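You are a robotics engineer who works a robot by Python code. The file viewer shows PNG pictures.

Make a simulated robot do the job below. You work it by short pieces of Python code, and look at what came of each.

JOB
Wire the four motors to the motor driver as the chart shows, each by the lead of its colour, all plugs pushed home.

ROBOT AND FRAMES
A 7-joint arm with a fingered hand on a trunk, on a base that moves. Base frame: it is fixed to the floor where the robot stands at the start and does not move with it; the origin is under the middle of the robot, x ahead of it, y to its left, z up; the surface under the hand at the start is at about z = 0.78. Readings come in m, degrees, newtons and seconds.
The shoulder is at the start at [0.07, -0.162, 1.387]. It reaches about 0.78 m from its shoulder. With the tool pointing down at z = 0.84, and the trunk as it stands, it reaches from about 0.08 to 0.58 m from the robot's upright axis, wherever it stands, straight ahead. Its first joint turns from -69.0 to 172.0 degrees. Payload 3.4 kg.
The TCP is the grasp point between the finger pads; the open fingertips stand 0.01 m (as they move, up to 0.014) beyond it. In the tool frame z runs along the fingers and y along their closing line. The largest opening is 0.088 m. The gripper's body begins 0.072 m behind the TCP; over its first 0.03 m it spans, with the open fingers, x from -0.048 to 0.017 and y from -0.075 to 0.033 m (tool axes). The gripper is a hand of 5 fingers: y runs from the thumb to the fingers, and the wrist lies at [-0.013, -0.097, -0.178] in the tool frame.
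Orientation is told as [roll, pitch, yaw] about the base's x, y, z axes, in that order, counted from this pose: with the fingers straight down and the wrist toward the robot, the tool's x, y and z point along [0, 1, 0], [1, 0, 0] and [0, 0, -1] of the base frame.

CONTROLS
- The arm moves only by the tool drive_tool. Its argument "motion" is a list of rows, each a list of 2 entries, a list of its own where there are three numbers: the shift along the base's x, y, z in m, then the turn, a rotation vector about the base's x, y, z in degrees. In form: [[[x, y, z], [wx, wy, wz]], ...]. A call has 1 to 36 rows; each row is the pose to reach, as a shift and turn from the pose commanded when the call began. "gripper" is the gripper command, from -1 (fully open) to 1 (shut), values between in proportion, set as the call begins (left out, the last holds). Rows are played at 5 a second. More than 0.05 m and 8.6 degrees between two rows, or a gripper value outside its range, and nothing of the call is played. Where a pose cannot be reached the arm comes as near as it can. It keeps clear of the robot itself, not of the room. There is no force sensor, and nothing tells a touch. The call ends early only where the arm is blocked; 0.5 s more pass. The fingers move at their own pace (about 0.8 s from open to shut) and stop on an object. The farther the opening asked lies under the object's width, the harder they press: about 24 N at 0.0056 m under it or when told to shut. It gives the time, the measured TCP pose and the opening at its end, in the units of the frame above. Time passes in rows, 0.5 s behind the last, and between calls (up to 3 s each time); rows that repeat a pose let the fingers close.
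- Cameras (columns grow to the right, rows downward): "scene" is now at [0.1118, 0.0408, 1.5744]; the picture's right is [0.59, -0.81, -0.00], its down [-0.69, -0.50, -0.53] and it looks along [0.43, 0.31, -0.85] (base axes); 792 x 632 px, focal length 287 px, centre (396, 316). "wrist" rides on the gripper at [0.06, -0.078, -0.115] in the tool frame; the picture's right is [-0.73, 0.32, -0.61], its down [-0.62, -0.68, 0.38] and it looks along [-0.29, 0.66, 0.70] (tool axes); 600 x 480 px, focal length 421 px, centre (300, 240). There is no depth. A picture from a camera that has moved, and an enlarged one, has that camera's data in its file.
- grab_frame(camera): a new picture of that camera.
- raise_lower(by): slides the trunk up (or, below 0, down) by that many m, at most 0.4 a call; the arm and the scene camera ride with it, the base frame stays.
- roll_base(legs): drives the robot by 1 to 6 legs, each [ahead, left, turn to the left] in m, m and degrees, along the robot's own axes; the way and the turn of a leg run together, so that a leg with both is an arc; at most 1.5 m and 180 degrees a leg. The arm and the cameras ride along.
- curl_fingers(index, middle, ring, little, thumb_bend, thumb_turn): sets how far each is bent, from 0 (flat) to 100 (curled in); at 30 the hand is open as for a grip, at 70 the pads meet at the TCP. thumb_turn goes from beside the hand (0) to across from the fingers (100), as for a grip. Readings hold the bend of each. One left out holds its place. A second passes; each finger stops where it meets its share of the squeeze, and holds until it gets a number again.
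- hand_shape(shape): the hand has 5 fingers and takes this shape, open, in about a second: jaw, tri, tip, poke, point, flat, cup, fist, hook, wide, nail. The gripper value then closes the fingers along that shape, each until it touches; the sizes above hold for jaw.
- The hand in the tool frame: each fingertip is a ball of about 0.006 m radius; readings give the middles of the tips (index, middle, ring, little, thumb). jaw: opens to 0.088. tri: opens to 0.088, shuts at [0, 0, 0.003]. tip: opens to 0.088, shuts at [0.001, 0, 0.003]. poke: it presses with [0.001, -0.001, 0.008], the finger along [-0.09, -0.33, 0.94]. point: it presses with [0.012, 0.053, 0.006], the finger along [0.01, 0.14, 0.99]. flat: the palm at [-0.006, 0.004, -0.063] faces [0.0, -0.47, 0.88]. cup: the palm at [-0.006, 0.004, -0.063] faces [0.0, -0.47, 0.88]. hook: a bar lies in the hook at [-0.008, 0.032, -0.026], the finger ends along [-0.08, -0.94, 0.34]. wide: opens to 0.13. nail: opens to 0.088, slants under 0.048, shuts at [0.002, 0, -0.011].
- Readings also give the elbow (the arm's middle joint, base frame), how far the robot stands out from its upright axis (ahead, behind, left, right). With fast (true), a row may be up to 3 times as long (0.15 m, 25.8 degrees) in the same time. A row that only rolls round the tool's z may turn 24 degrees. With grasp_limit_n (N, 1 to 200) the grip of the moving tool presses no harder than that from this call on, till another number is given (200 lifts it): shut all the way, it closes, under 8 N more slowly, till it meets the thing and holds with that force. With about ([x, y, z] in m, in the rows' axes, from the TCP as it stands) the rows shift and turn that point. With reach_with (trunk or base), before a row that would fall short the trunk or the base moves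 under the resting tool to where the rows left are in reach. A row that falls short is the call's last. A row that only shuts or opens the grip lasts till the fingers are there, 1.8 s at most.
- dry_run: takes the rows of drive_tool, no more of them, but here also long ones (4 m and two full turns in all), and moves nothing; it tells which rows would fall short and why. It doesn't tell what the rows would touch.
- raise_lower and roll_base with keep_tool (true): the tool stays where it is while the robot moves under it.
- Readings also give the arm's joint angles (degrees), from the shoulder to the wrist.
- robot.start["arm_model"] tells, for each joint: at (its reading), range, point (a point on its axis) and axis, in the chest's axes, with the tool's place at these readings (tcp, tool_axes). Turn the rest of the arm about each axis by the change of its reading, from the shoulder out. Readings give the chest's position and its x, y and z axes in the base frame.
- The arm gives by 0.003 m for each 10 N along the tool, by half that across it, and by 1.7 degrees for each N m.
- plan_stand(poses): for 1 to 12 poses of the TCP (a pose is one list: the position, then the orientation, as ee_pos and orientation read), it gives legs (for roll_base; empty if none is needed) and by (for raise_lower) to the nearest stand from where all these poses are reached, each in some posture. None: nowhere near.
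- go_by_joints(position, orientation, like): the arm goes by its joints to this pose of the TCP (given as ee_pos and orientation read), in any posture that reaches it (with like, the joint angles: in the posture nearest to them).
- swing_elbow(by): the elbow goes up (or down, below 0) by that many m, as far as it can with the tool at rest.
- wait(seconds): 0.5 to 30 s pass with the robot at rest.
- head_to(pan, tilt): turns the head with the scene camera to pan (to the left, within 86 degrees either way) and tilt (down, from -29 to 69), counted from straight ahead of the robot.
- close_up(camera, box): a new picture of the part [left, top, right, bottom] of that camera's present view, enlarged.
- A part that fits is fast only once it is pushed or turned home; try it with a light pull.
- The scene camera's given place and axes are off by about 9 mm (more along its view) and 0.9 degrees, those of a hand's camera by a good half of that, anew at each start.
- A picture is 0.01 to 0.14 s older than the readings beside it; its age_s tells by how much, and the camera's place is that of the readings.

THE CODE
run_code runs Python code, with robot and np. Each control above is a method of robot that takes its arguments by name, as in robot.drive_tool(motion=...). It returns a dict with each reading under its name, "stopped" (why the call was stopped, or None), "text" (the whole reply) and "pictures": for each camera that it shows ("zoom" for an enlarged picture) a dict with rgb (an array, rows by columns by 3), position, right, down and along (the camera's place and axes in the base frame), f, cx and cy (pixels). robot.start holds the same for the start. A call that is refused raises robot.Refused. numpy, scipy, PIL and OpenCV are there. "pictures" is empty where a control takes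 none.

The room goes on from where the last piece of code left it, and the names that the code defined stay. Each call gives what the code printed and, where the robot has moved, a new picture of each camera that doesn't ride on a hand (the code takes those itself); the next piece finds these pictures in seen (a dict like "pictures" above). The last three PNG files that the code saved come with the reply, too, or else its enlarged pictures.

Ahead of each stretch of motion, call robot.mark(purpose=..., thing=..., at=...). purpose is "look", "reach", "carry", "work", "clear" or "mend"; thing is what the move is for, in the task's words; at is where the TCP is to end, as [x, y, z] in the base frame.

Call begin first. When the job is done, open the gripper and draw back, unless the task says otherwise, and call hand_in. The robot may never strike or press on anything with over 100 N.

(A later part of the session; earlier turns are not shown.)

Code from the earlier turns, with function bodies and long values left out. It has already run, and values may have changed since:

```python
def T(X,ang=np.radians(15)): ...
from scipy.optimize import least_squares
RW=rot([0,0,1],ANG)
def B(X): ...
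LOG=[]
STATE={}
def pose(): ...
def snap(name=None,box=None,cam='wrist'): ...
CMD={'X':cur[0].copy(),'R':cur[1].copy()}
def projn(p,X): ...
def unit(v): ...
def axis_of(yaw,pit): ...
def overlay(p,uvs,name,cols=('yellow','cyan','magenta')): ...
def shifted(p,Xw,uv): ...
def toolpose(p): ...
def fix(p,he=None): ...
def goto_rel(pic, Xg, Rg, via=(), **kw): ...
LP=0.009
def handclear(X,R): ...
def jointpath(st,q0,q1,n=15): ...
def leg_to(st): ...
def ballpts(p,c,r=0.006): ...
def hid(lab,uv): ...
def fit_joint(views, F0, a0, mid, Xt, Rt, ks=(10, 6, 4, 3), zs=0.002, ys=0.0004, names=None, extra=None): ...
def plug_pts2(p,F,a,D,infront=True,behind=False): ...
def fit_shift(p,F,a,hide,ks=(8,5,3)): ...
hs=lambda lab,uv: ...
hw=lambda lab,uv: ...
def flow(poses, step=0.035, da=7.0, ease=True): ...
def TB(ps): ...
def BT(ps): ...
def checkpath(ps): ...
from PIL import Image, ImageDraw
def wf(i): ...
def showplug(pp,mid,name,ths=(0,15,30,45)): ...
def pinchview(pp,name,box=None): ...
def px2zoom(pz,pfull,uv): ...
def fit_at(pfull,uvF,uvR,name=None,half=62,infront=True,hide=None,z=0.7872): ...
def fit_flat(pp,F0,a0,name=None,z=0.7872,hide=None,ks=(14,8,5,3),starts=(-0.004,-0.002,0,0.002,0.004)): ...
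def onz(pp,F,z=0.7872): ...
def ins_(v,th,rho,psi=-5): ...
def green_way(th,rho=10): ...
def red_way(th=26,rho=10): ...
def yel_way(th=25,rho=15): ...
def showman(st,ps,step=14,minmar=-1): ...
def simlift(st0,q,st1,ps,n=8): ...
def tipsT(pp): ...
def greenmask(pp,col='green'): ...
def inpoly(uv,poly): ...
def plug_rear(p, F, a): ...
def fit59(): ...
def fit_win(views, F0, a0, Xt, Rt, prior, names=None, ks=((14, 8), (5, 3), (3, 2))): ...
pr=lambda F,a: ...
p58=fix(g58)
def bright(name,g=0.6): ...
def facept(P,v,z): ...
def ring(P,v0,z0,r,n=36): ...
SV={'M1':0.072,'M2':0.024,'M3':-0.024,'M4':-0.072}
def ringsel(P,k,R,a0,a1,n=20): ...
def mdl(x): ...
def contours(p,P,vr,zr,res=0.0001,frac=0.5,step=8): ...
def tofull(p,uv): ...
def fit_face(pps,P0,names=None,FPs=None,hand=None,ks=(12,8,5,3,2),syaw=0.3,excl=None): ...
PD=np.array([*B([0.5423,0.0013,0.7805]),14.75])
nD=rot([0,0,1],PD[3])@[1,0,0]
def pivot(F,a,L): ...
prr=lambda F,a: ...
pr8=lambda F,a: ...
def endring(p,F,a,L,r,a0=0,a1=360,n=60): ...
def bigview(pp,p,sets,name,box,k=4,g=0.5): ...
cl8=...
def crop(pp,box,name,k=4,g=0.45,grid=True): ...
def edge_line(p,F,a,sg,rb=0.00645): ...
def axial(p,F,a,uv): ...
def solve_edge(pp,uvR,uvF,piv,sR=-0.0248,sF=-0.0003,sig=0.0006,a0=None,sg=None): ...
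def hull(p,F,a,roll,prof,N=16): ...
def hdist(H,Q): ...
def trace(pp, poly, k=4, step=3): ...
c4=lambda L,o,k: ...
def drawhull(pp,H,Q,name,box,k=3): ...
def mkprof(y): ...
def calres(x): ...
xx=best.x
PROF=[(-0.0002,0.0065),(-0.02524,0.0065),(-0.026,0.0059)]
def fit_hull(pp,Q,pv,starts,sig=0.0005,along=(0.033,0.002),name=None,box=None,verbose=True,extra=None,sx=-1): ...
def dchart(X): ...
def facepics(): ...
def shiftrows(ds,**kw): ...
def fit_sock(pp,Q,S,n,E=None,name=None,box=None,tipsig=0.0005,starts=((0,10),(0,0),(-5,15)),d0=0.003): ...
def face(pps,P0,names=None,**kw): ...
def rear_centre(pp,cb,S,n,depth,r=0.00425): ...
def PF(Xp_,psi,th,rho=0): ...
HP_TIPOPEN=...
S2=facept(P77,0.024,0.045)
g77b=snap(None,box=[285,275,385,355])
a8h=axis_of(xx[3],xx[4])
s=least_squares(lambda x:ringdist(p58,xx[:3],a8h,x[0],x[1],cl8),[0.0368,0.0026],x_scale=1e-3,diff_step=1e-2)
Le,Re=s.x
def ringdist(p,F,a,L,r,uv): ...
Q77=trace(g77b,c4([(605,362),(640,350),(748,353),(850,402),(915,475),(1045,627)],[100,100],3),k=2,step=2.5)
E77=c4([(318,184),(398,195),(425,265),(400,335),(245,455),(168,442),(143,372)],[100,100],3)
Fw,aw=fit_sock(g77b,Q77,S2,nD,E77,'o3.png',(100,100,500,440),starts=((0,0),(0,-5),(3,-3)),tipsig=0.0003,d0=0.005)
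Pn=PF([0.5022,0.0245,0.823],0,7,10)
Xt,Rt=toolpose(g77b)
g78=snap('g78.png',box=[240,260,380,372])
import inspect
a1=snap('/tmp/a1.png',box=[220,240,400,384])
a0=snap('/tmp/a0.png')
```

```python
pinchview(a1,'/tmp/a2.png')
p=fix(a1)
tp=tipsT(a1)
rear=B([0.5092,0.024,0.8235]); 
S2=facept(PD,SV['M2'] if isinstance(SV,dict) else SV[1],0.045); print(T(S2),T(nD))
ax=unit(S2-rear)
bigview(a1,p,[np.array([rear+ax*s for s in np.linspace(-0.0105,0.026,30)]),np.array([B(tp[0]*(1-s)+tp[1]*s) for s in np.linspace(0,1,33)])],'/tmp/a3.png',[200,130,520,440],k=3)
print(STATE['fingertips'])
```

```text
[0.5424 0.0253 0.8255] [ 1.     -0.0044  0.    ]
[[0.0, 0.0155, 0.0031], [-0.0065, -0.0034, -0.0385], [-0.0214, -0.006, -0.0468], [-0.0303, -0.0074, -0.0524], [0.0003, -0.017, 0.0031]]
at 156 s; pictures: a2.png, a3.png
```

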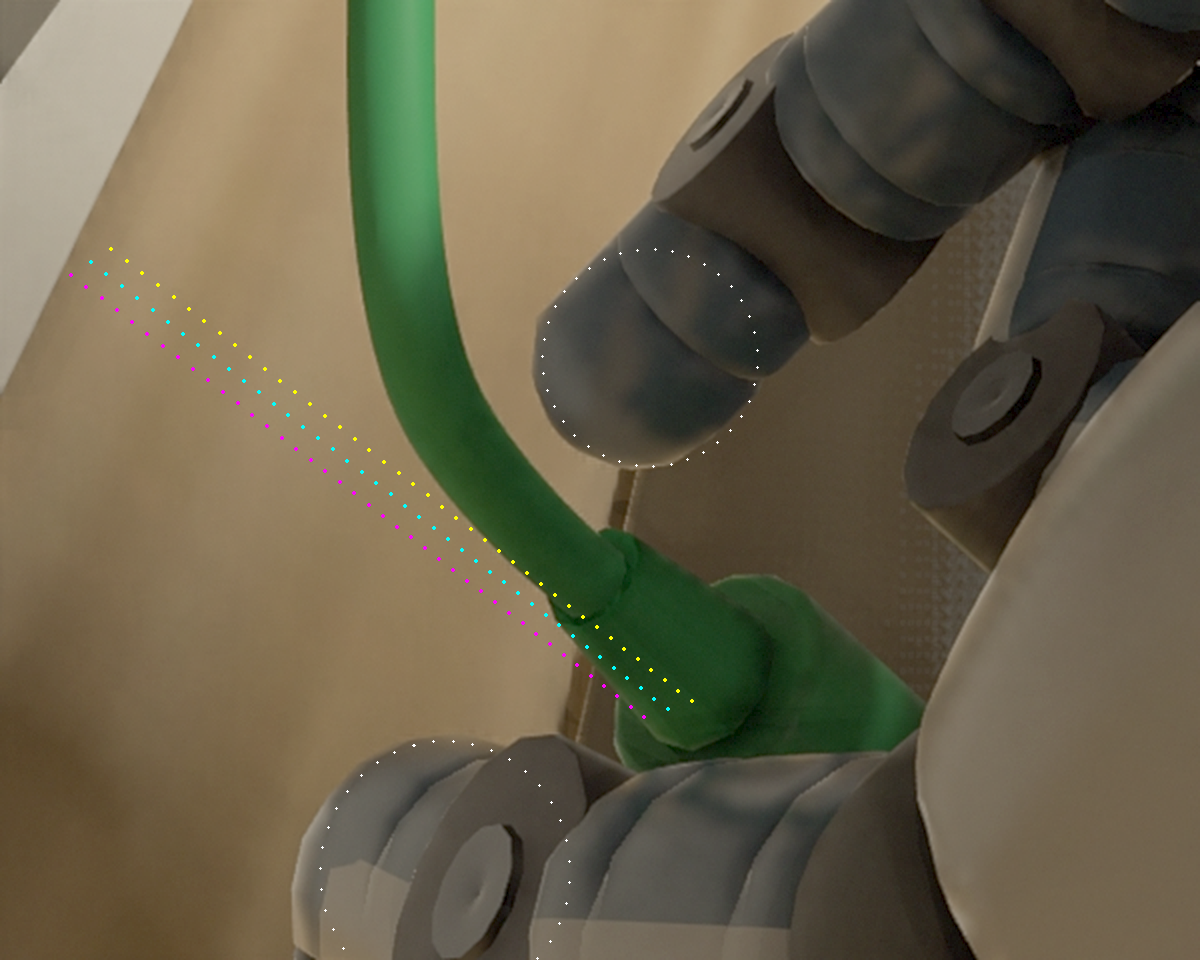

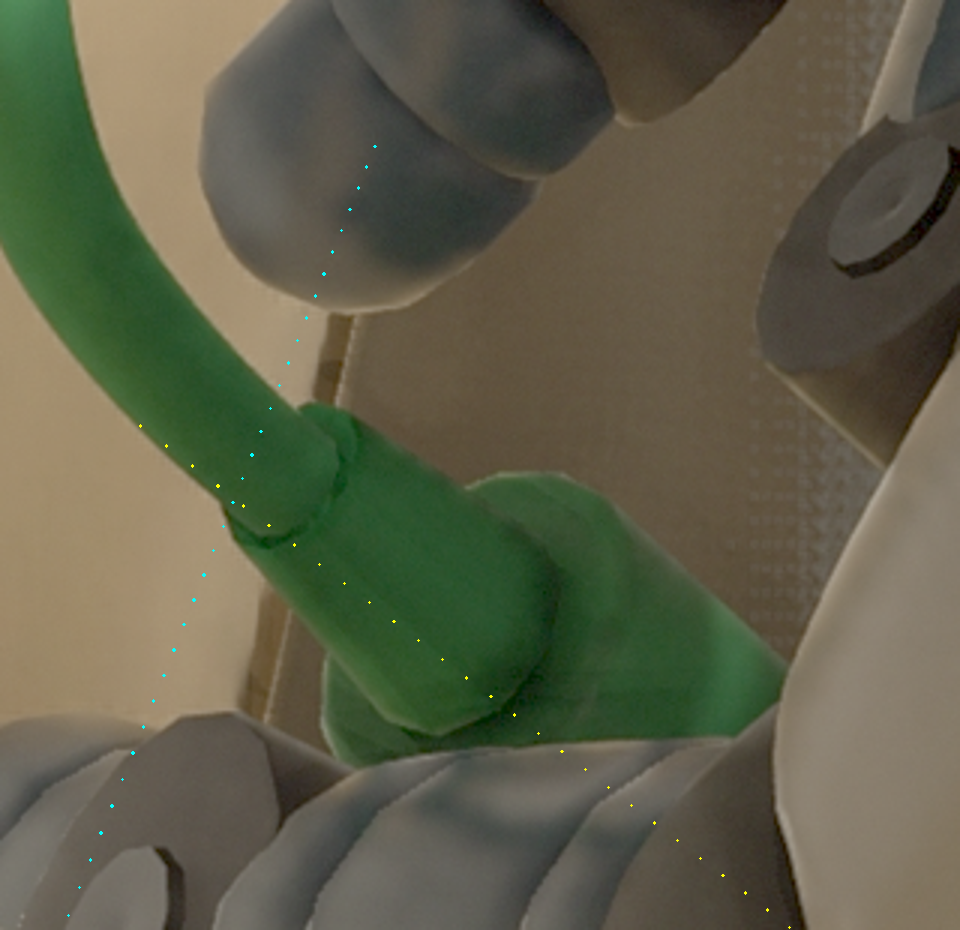

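```python
print(PROF,Le,Re,LP); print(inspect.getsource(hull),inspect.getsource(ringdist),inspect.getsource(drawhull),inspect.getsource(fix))
def c3(P,o=(200,130),k=3): return np.array(P,float)/k+np.array(o)
Q=c3([(490,478),(530,472),(570,478),(600,500),(650,545),(700,590),(780,665),(328,665),(322,710),(335,750),(230,530),(300,625)])
E=c3([(300,408),(325,403),(352,425),(355,455),(335,500),(300,535),(265,545),(235,535)])
F,a=fit_sock(a1,Q[:10],S2,nD,E,name='/tmp/a4.png',box=[200,130,520,440])
print(T(F),T(a),T(F-0.026*a))
```

```text
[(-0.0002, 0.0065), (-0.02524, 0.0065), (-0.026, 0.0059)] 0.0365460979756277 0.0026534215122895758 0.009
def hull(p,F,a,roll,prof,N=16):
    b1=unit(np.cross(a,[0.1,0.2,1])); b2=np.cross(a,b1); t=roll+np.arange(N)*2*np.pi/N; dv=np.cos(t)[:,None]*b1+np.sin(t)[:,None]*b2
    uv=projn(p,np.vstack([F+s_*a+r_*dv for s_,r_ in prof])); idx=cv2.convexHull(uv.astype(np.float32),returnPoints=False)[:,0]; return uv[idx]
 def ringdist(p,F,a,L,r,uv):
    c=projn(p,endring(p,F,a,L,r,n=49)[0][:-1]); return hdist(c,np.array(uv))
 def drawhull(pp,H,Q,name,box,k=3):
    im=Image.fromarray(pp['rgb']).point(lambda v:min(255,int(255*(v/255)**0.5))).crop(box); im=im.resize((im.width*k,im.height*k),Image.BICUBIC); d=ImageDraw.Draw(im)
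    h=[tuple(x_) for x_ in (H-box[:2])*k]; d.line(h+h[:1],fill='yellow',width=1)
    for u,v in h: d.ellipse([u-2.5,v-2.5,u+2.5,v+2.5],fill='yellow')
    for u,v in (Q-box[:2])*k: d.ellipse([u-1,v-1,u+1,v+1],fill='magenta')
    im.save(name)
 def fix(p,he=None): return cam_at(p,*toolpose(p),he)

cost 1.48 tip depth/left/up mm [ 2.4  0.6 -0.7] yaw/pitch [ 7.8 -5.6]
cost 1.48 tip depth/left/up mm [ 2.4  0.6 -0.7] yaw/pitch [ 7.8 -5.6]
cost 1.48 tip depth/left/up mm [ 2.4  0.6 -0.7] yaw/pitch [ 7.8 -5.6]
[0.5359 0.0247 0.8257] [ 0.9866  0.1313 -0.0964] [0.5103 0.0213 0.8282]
at 156 s; pictures: a4.png
```

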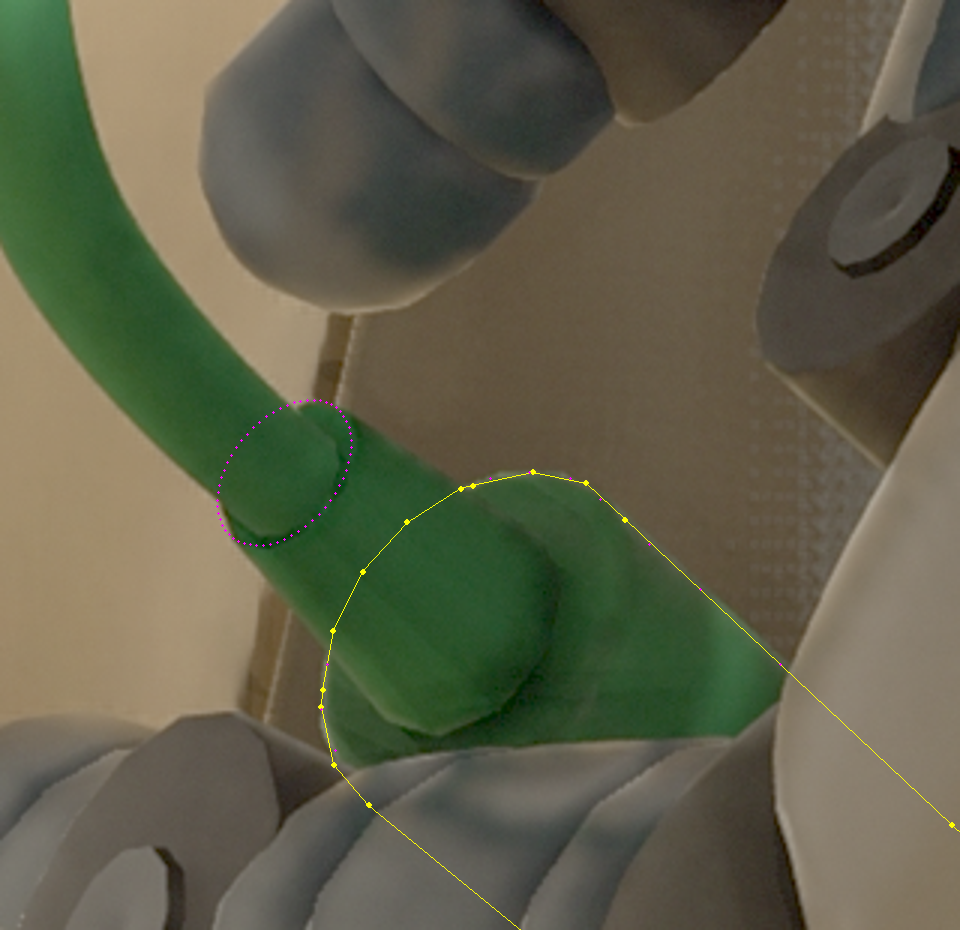

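```python
fp=facepics()
Pn=face(fp,PD,['/tmp/f0.png','/tmp/f1.png','/tmp/f2.png'],hand=HP_TIPOPEN)
print(Pn, T(Pn[:3]), T(PD[:3]), fit_face.score)
```

```text
face [0.5582 0.0178 0.768 ] 14.8 n [107, 55, 18] med 0.77 sd mm [0.44 0.64 0.52]
[ 0.5346  0.1616  0.768  14.7991] [0.5582 0.0178 0.768 ] [0.5423 0.0013 0.7805] 2.0661173275189695
at 156 s; pictures: f0.png, f1.png, f2.png
```

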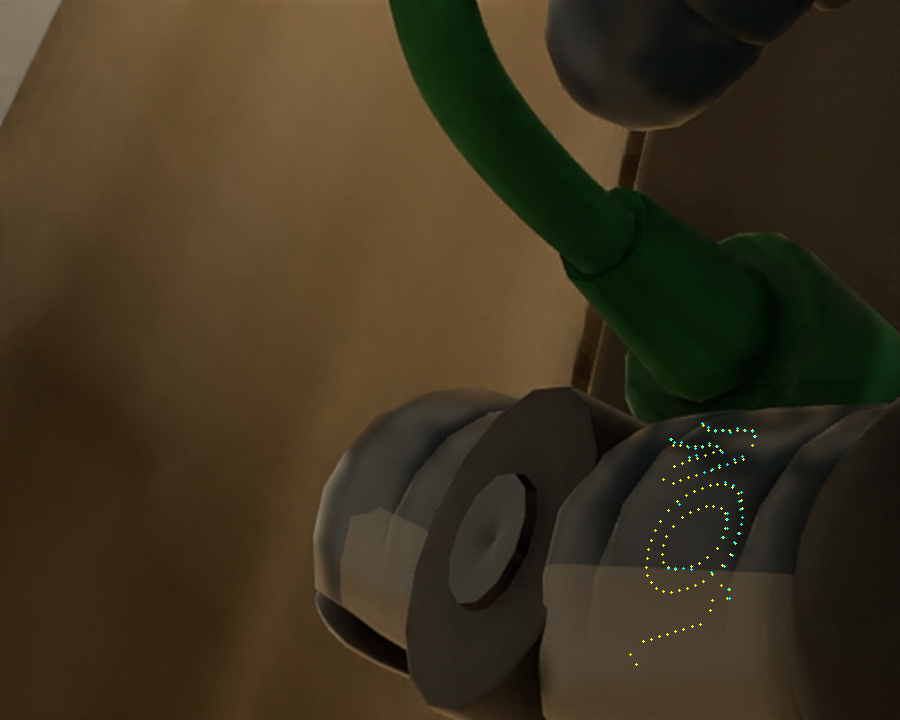

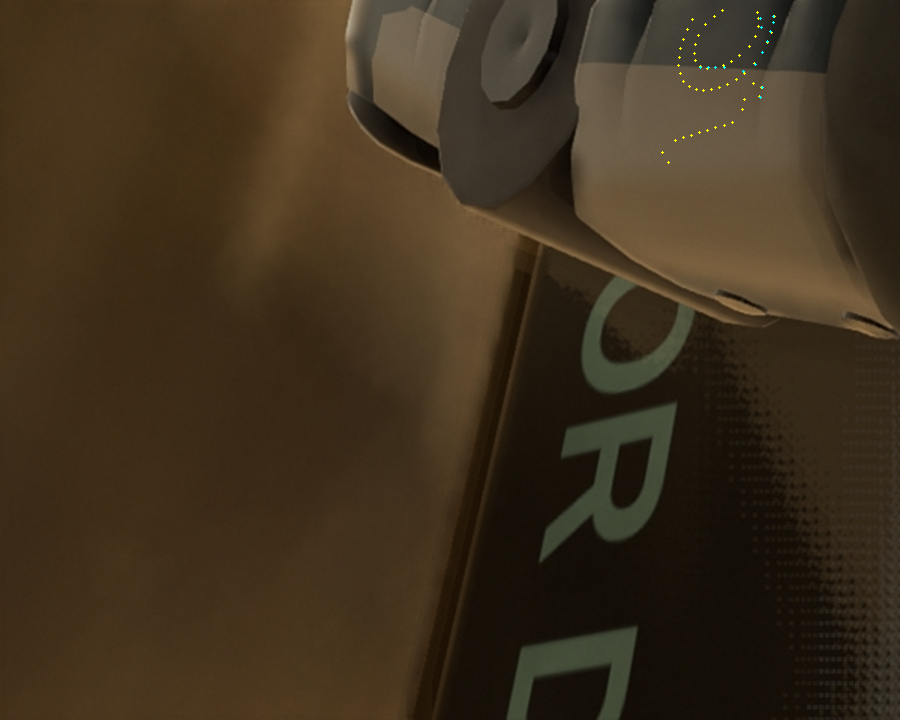

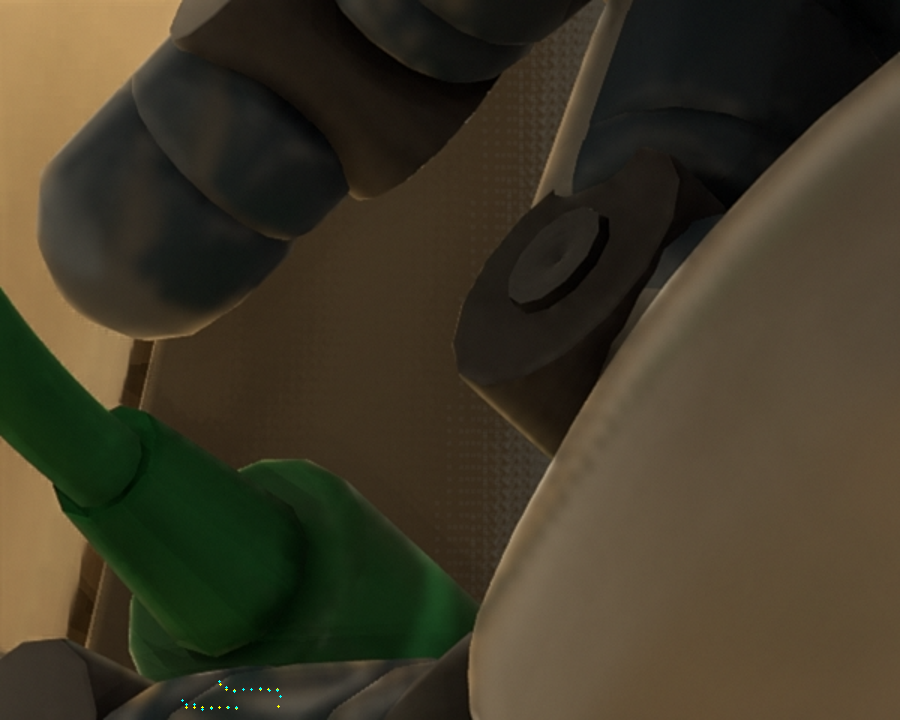

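```python
print(len(LOG))
for i,pp in list(enumerate(LOG))[-45:]:
    print(i,pp['cam'],round(pp['f']),round(pp['cx']),round(pp['cy']),T(pp['tcp']),pp['tips'][0].round(4))
```

```text
231
186 wrist 2525 90 -330 [0.5096 0.0281 0.8217] [ 0.0029  0.0052 -0.0099]
187 wrist 1804 364 -214 [0.5096 0.0281 0.8217] [ 0.0029  0.0052 -0.0099]
188 wrist 1804 386 -549 [0.5096 0.0281 0.8217] [ 0.0029  0.0052 -0.0099]
189 wrist 2104 25 -125 [0.5096 0.0281 0.8217] [ 0.0029  0.0052 -0.0099]
190 wrist 2525 90 -330 [0.5178 0.0275 0.822 ] [ 0.0046  0.0019 -0.0118]
191 wrist 1804 364 -214 [0.5178 0.0275 0.822 ] [ 0.0046  0.0019 -0.0118]
192 wrist 1804 386 -549 [0.5178 0.0275 0.822 ] [ 0.0046  0.0019 -0.0118]
193 wrist 2104 25 -125 [0.5178 0.0275 0.822 ] [ 0.0046  0.0019 -0.0118]
194 wrist 421 300 240 [0.5178 0.0275 0.822 ] [ 0.0046  0.0019 -0.0118]
195 wrist 1262 300 -60 [0.5178 0.0275 0.822 ] [ 0.0046  0.0019 -0.0118]
196 wrist 2525 300 -270 [0.5178 0.0275 0.822 ] [ 0.0046  0.0019 -0.0118]
197 scene 3780 1265 -382 [0.5178 0.0275 0.822 ] [ 0.0046  0.0019 -0.0118]
198 wrist 421 300 240 [0.5104 0.0274 0.8078] [ 0.0016  0.0185 -0.0098]
199 wrist 1804 150 -107 [0.5104 0.0274 0.8078] [ 0.0016  0.0185 -0.0098]
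200 wrist 2525 210 -300 [0.5104 0.0274 0.8078] [ 0.0016  0.0185 -0.0098]
201 wrist 2525 360 -960 [0.5104 0.0274 0.8078] [ 0.0016  0.0185 -0.0098]
202 wrist 1804 150 -107 [0.5083 0.0272 0.8112] [ 0.0016  0.0185 -0.0098]
203 wrist 2525 210 -300 [0.5083 0.0272 0.8112] [ 0.0016  0.0185 -0.0098]
204 wrist 2525 360 -960 [0.5083 0.0272 0.8112] [ 0.0016  0.0185 -0.0098]
205 wrist 2525 90 -330 [0.5081 0.0268 0.8117] [ 0.0034  0.0019 -0.0112]
206 wrist 2525 -30 -300 [0.5081 0.0268 0.8117] [ 0.0034  0.0019 -0.0112]
207 wrist 1804 364 -214 [0.5081 0.0268 0.8117] [ 0.0034  0.0019 -0.0112]
208 wrist 1804 386 -549 [0.5081 0.0268 0.8117] [ 0.0034  0.0019 -0.0112]
209 wrist 2104 25 -125 [0.5081 0.0268 0.8117] [ 0.0034  0.0019 -0.0112]
210 wrist 2525 30 -270 [0.5174 0.0285 0.8096] [ 0.0034  0.0019 -0.0112]
211 wrist 1804 364 -214 [0.5174 0.0285 0.8096] [ 0.0034  0.0019 -0.0112]
212 wrist 1804 386 -549 [0.5174 0.0285 0.8096] [ 0.0034  0.0019 -0.0112]
213 wrist 2104 25 -125 [0.5174 0.0285 0.8096] [ 0.0034  0.0019 -0.0112]
214 wrist 1804 150 -64 [0.517  0.0281 0.809 ] [0.0004 0.0486 0.0013]
215 wrist 421 300 240 [0.517  0.0281 0.809 ] [0.0004 0.0486 0.0013]
216 wrist 2020 192 -288 [0.517  0.0281 0.809 ] [0.0004 0.0486 0.0013]
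217 wrist 1804 236 -64 [0.5014 0.0227 0.8228] [0.0004 0.0121 0.0029]
218 wrist 1804 193 -107 [0.4997 0.0248 0.8213] [0.002  0.0051 0.003 ]
219 wrist 421 300 240 [0.4997 0.0248 0.8213] [0.002  0.0051 0.003 ]
220 wrist 1804 193 -107 [0.5101 0.026  0.8177] [0.0014 0.0075 0.0027]
221 wrist 1804 193 -549 [0.5101 0.026  0.8177] [0.0014 0.0075 0.0027]
222 wrist 2020 -384 -672 [0.5101 0.026  0.8177] [0.0014 0.0075 0.0027]
223 wrist 2525 90 -210 [0.5101 0.026  0.8177] [0.0014 0.0075 0.0027]
224 wrist 1804 257 -86 [0.5034 0.0239 0.8248] [0.     0.0155 0.0031]
225 wrist 1403 267 0 [0.5034 0.0239 0.8248] [0.     0.0155 0.0031]
226 wrist 421 300 240 [0.5034 0.0239 0.8248] [0.     0.0155 0.0031]
227 scene 287 396 316 [0.5034 0.0239 0.8248] [0.     0.0155 0.0031]
228 wrist 1804 364 -214 [0.5034 0.0239 0.8248] [0.     0.0155 0.0031]
229 wrist 1804 386 -549 [0.5034 0.0239 0.8248] [0.     0.0155 0.0031]
230 wrist 2104 25 -125 [0.5034 0.0239 0.8248] [0.     0.0155 0.0031]
at 156 s; pictures: none, as the robot has not moved
```

View /tmp/g78.png

```text
The path /tmp/g78.png does not exist. Please provide a valid path.
```

```python
z1=snap('/tmp/z1.png',box=[285,300,385,380])
Image.fromarray(z1['rgb']).point(lambda v:min(255,int(255*(v/255)**0.5))).resize((1200,960),Image.BICUBIC).save('/tmp/z1b.png')
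```

```text
at 156 s; pictures: z1.png, z1b.png
```

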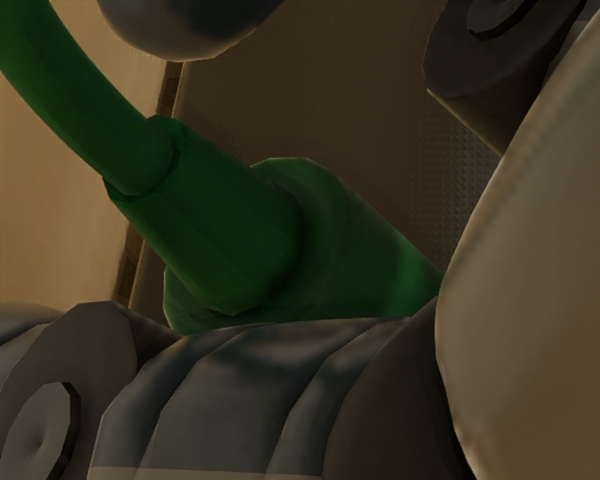

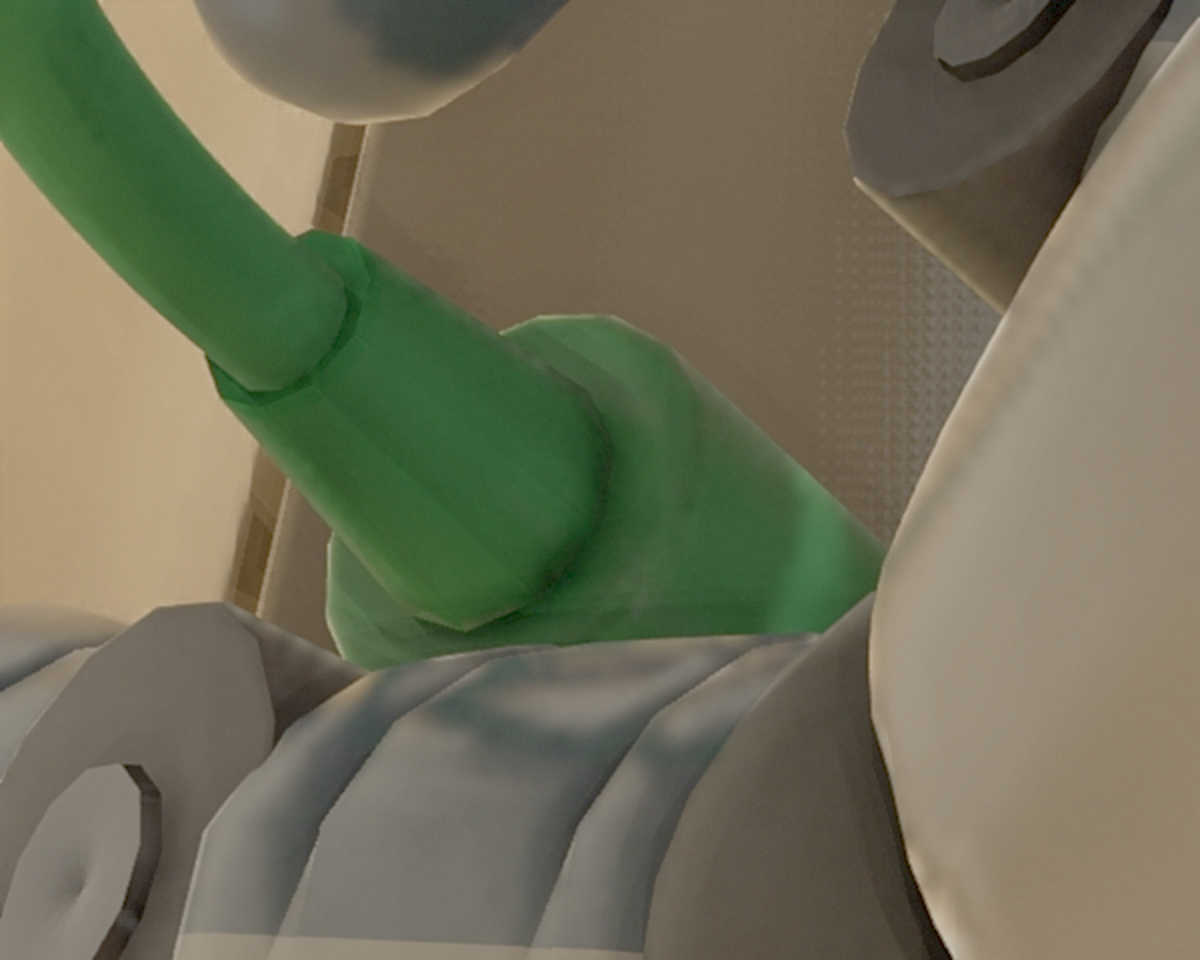

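```python
Q=np.vstack([trace(z1,np.array(L)/2,k=3) for L in ([(505,331),(538,316),(610,316),(668,347),(880,540)],[(331,540),(326,615),(342,657),(360,668)])])
E=np.array([(300,235),(315,230),(355,240),(368,270),(360,310),(310,380),(265,403),(220,398),(207,355)])/2
for ts in (0.0005,0.002,0.02):
    F,a=fit_sock(z1,Q,S2,nD,E,tipsig=ts,name='/tmp/a4.png',box=[80,90,480,360],starts=((0,10),(0,0),(8,-6)))
    print(ts,'rear',T(F-0.026*a),'boot6',T(F-0.032*a))
p=fix(z1); 
edge=facept(PD,np.linspace(-0.09,0.09,91),np.zeros(91))
overlay(a0,[projn(fix(a0),edge),projn(fix(a0),edge+[0,0,0.002])],'/tmp/a5.png')
```

```text
cost 20.34 tip depth/left/up mm [ 1.9  1.1 -0.7] yaw/pitch [ 9.2 -6.2]
cost 20.34 tip depth/left/up mm [ 1.9  1.1 -0.7] yaw/pitch [ 9.2 -6.2]
cost 20.34 tip depth/left/up mm [ 1.9  1.1 -0.7] yaw/pitch [ 9.2 -6.2]
0.0005 rear [0.51   0.021  0.8285] boot6 [0.5041 0.02   0.8291]
cost 19.06 tip depth/left/up mm [ 2.7  2.3 -1.4] yaw/pitch [ 9.6 -5.9]
cost 19.06 tip depth/left/up mm [ 2.7  2.3 -1.4] yaw/pitch [ 9.6 -5.9]
cost 19.06 tip depth/left/up mm [ 2.7  2.3 -1.4] yaw/pitch [ 9.6 -5.9]
0.002 rear [0.5108 0.0219 0.8276] boot6 [0.5049 0.0209 0.8282]
cost 18.91 tip depth/left/up mm [ 2.7  2.3 -1.5] yaw/pitch [ 9.7 -5.9]
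cost 18.91 tip depth/left/up mm [ 2.7  2.3 -1.5] yaw/pitch [ 9.7 -5.9]
cost 18.91 tip depth/left/up mm [ 2.7  2.3 -1.5] yaw/pitch [ 9.7 -5.9]
0.02 rear [0.5108 0.0219 0.8276] boot6 [0.5049 0.0209 0.8282]
at 156 s; pictures: a4.png, a5.png
```

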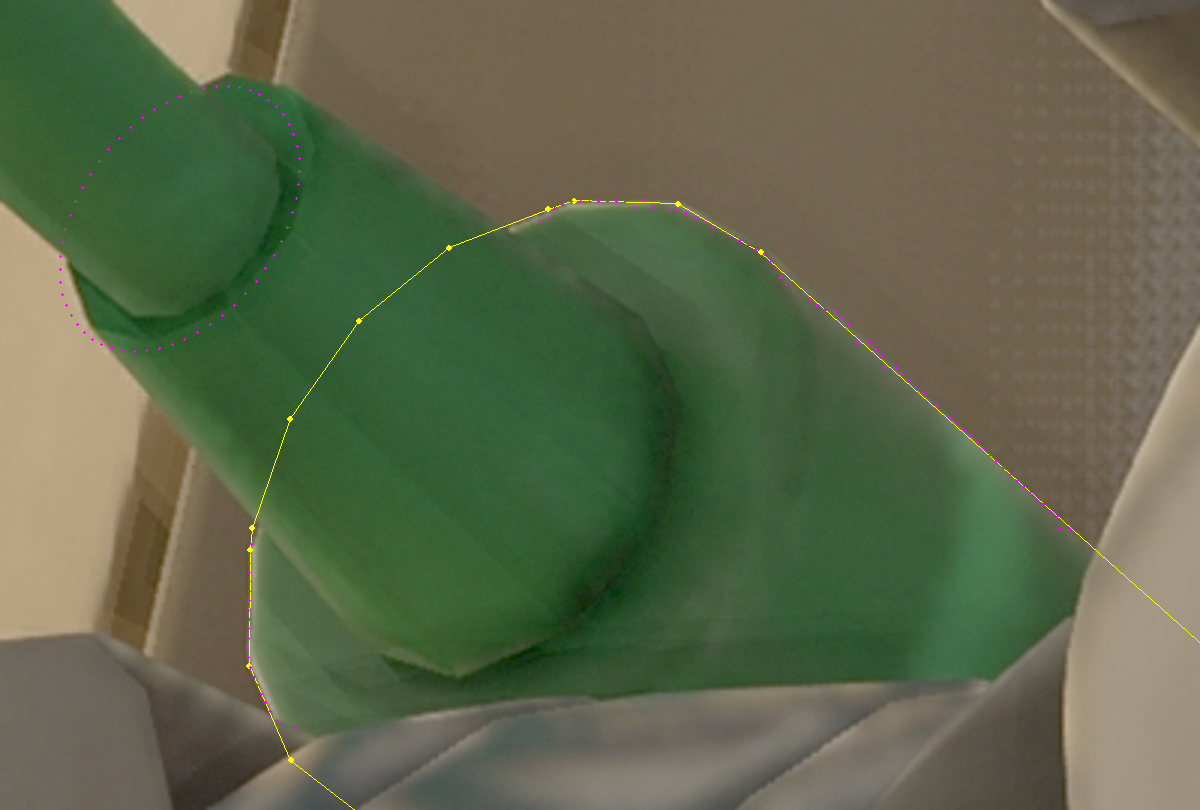

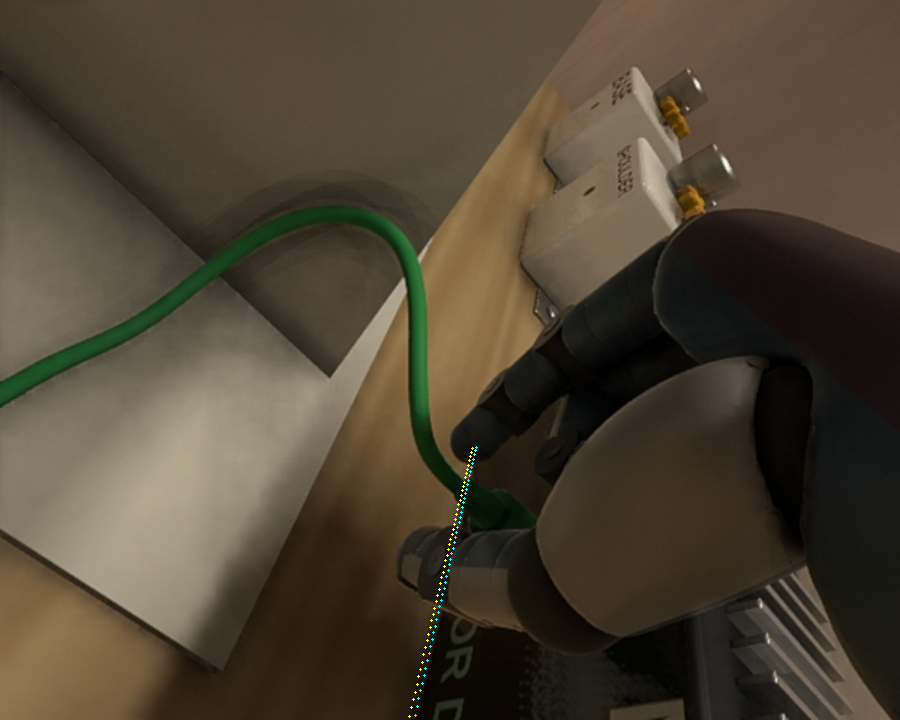

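```python
s2=snap('/tmp/s2.png',box=[280,330,380,410],cam='scene'); bright('/tmp/s2.png')
ims=[Image.fromarray(LOG[i]['rgb']).point(lambda v:min(255,int(255*(v/255)**0.55))) for i in (217,218,220,224)]
W=Image.new('RGB',(1200,960))
for k,im in enumerate(ims): W.paste(im.resize((600,480)),((k%2)*600,(k//2)*480))
W.save('/tmp/m.png')
```

```text
at 156 s; pictures: s2.png, m.png
```

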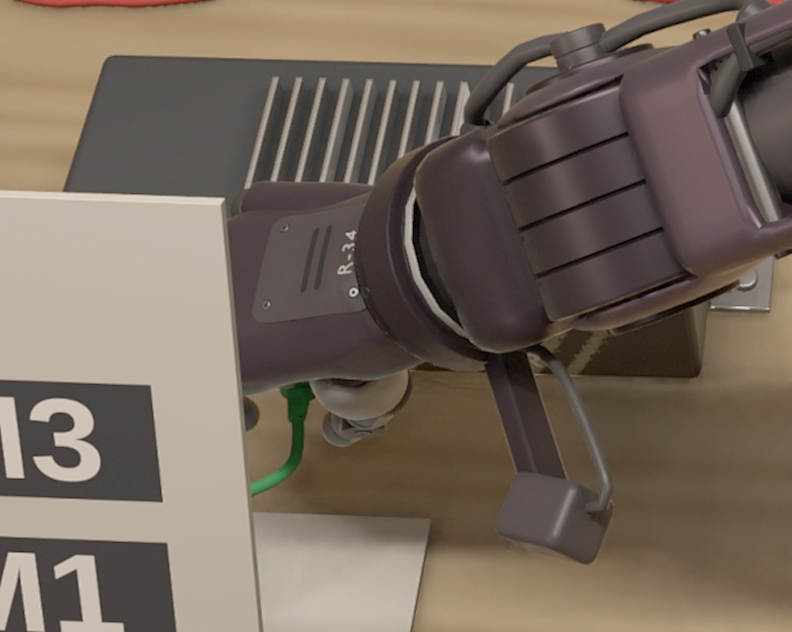

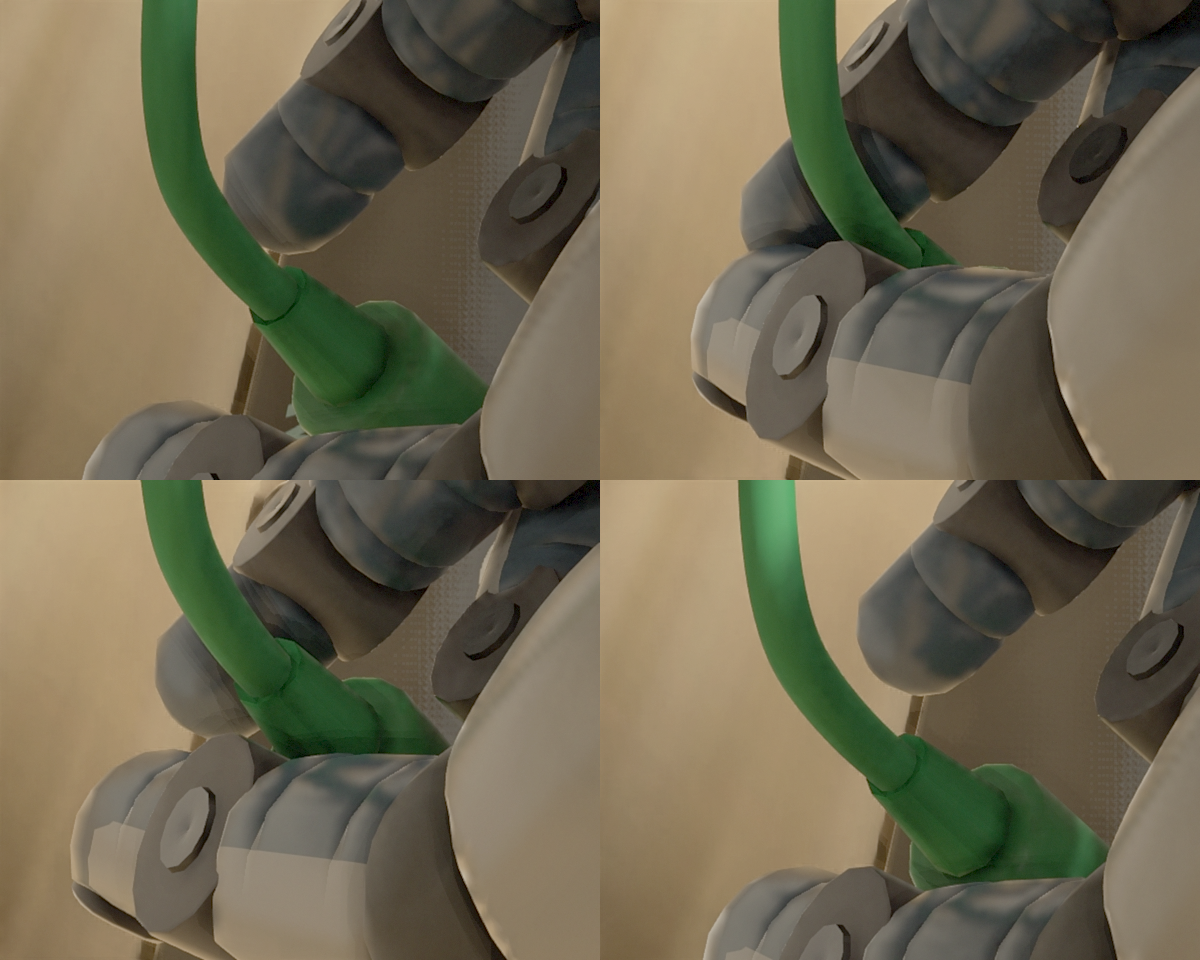

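```python
robot.mark(purpose='reach',thing='green lead\'s plug at M2',at=[float(x) for x in B([0.503,0.020,0.8315])])
r=shiftrows([[-0.0004,-0.002,0.0035],[-0.0008,-0.004,0.0068],[-0.0008,-0.004,0.0068]])
z2=snap('/tmp/z2.png',box=[270,300,370,380]); print(tipsT(z2))
Image.fromarray(z2['rgb']).point(lambda v:min(255,int(255*(v/255)**0.5))).resize((1200,960),Image.BICUBIC).save('/tmp/z2.png')
s2=snap('/tmp/s2.png',box=[295,360,345,400],cam='scene'); bright('/tmp/s2.png')
```

```text
t 156.4 stopped None tcp(T) [0.5032 0.0193 0.8328] ori [-7.1, -10.3, 104.8] w 0.0182 q [40.8, 52.8, -84.3, 87.1, 19.0, -11.6, 36.5]
   elbow(T) [ 0.476  -0.317   1.1485] base [0.0981, -0.2015, 64.7] chest z 1.306 bend [61.0, 93.0, 95.0, 96.0, 61.0, 100.0]
(array([0.5038, 0.0367, 0.8325]), array([0.5034, 0.0047, 0.8267]))
at 156 s; pictures: scene, z2.png, s2.png
```

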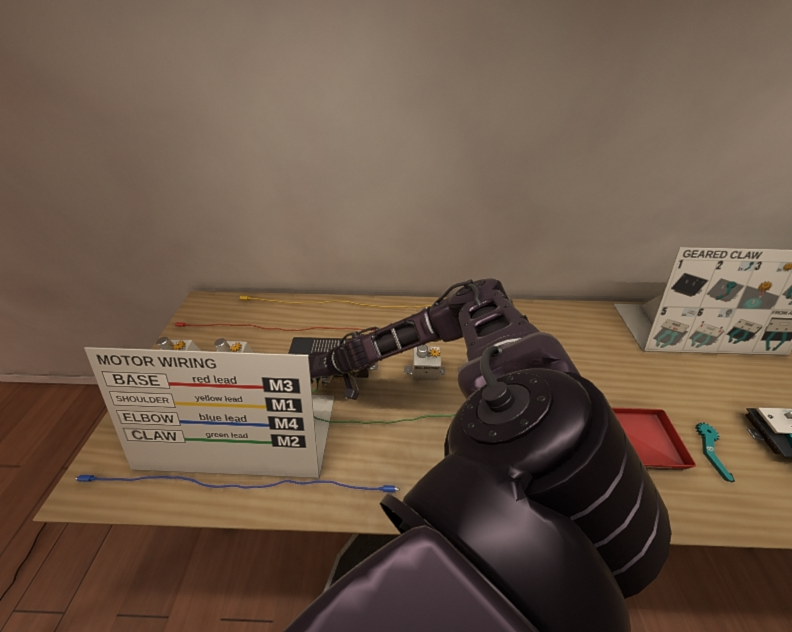

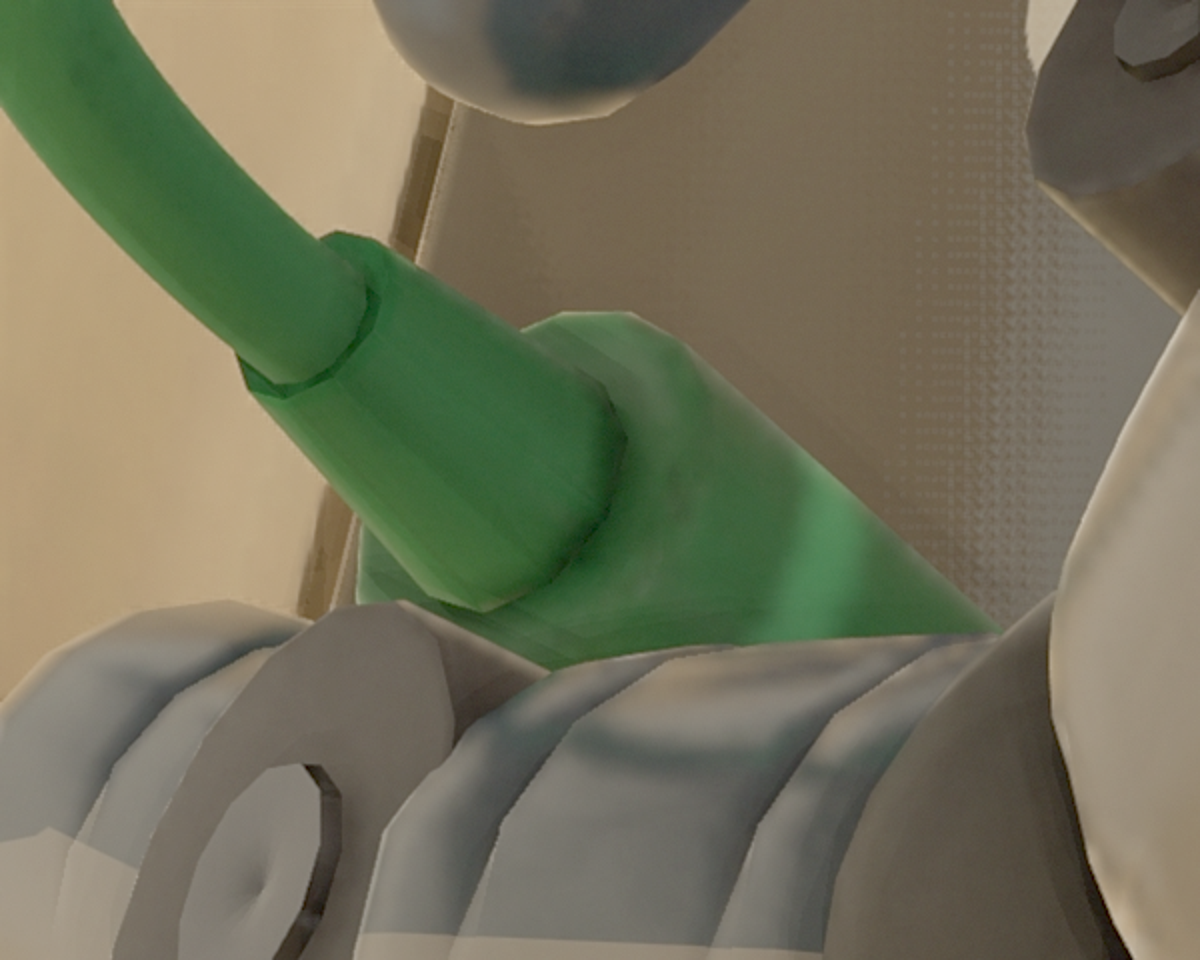

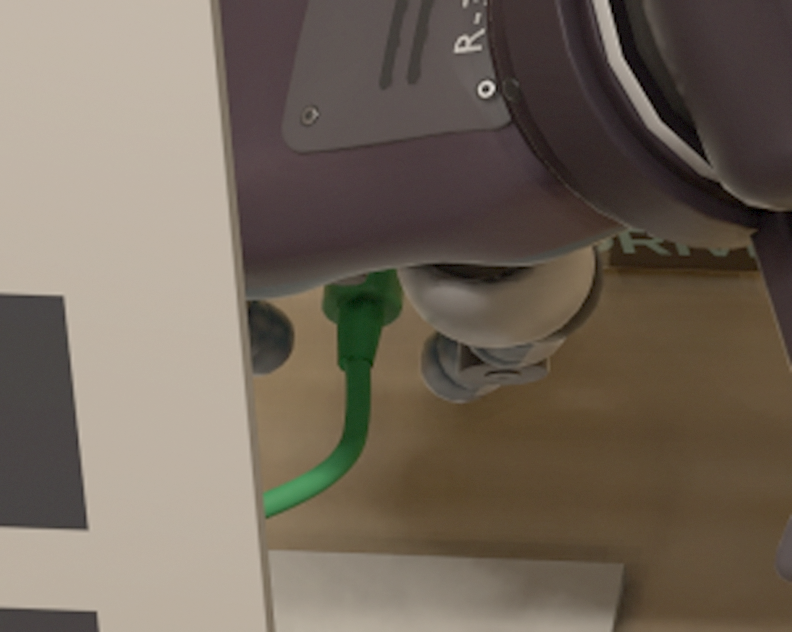

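```python
Q2=np.vstack([trace(z2,np.array(L)/2,k=3) for L in ([(524,328),(562,312),(630,312),(686,346),(990,622)],[(360,530),(358,600)])])
E2=np.array([(322,237),(338,230),(375,240),(388,270),(380,310),(330,378),(287,398),(248,390),(236,352)])/2
for ts in (0.0005,0.002):
    F,a=fit_sock(z2,Q2,S2,nD,E2,tipsig=ts,name='/tmp/a4.png',box=[80,90,520,360],starts=((0,10),(0,0),(8,-6)))
    print(ts,'rear',T(F-0.026*a),'boot6',T(F-0.032*a))
ti,tt=tipsT(z2); print('mid',(ti+tt)/2)
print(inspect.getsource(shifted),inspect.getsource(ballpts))
ps=s2
ring=lambda p,c:projn(p,np.array(ballpts(p,c)))
print(projn(ps,np.array([B(ti),B(tt),F-0.026*a,F-0.0365*a])))
```

```text
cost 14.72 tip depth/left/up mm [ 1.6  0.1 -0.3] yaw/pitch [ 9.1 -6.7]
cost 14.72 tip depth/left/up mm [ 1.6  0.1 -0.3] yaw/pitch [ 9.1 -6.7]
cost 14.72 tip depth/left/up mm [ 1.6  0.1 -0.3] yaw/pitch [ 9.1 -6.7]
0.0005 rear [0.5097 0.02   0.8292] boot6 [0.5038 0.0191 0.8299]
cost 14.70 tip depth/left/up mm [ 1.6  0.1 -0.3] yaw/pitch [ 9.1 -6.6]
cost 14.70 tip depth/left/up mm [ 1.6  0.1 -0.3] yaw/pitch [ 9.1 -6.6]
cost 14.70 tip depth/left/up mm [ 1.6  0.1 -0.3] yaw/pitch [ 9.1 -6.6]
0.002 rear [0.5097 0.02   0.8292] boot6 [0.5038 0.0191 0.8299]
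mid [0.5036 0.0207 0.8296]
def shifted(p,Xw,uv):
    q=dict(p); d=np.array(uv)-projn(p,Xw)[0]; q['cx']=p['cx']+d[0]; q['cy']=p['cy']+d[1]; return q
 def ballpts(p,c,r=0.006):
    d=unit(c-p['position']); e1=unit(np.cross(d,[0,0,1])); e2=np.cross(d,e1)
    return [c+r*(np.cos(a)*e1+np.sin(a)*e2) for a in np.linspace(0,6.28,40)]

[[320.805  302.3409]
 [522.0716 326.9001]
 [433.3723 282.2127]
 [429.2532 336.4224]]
at 156 s; pictures: a4.png
```

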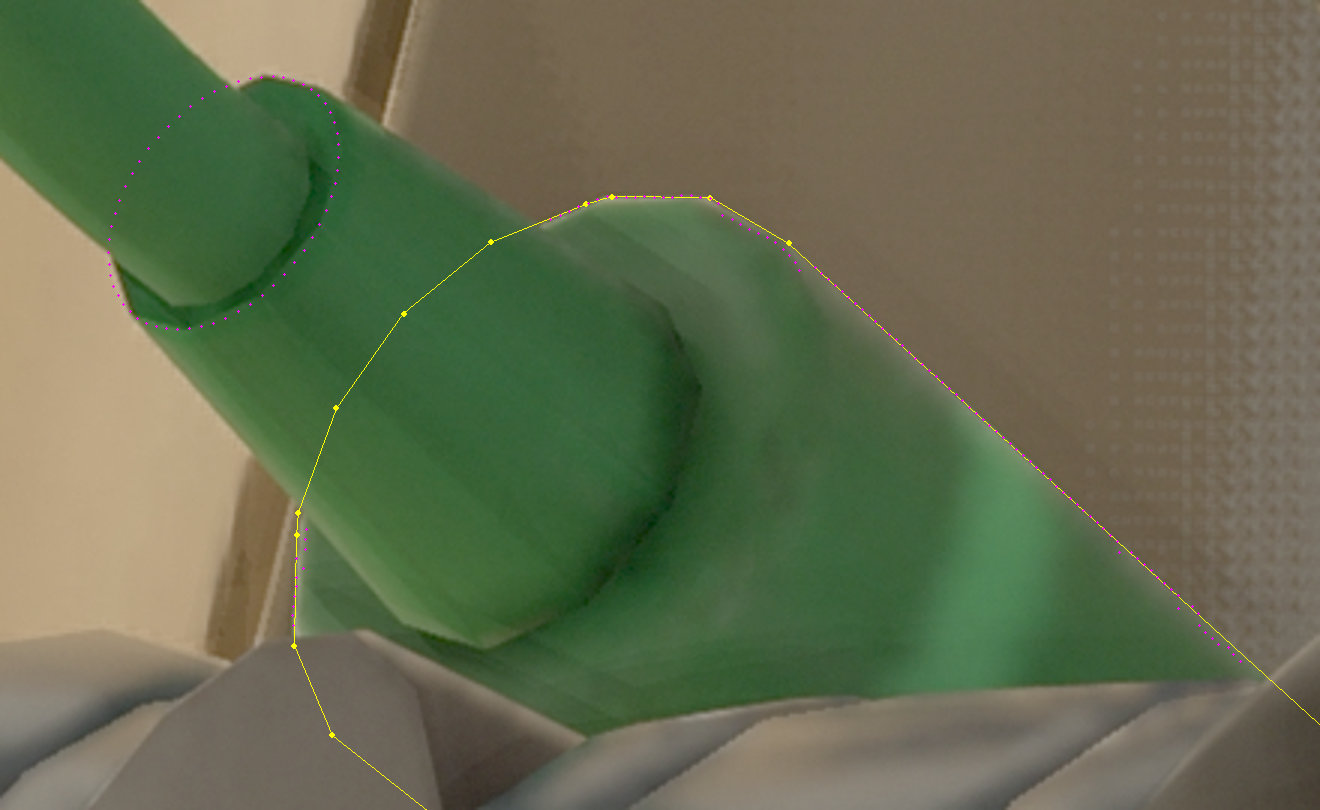

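```python
r=shiftrows([[-0.0003,-0.0005,0]]*4,gripper=1,grasp_limit_n=5)
z3=snap(None,box=[240,270,380,382]); pinchview(z3,'/tmp/z3.png'); print(tipsT(z3),z3['tips'][[0,4]])
s2=snap('/tmp/s2.png',box=[295,360,345,400],cam='scene'); bright('/tmp/s2.png')
```

```text
t 158.4 stopped None tcp(T) [0.5028 0.0189 0.8325] ori [-7.1, -10.3, 104.8] w 0.0001 q [40.7, 52.8, -84.2, 87.1, 19.0, -11.6, 36.5]
   elbow(T) [ 0.476  -0.317   1.1485] base [0.0981, -0.2015, 64.7] chest z 1.306 bend [68.0, 99.0, 100.0, 100.0, 70.0, 100.0]
(array([0.5024, 0.0231, 0.8297]), array([0.5042, 0.0123, 0.8262])) [[ 0.001   0.0021  0.0031]
 [-0.0007 -0.0091  0.0048]]
at 158 s; pictures: scene, z3.png, s2.png
```

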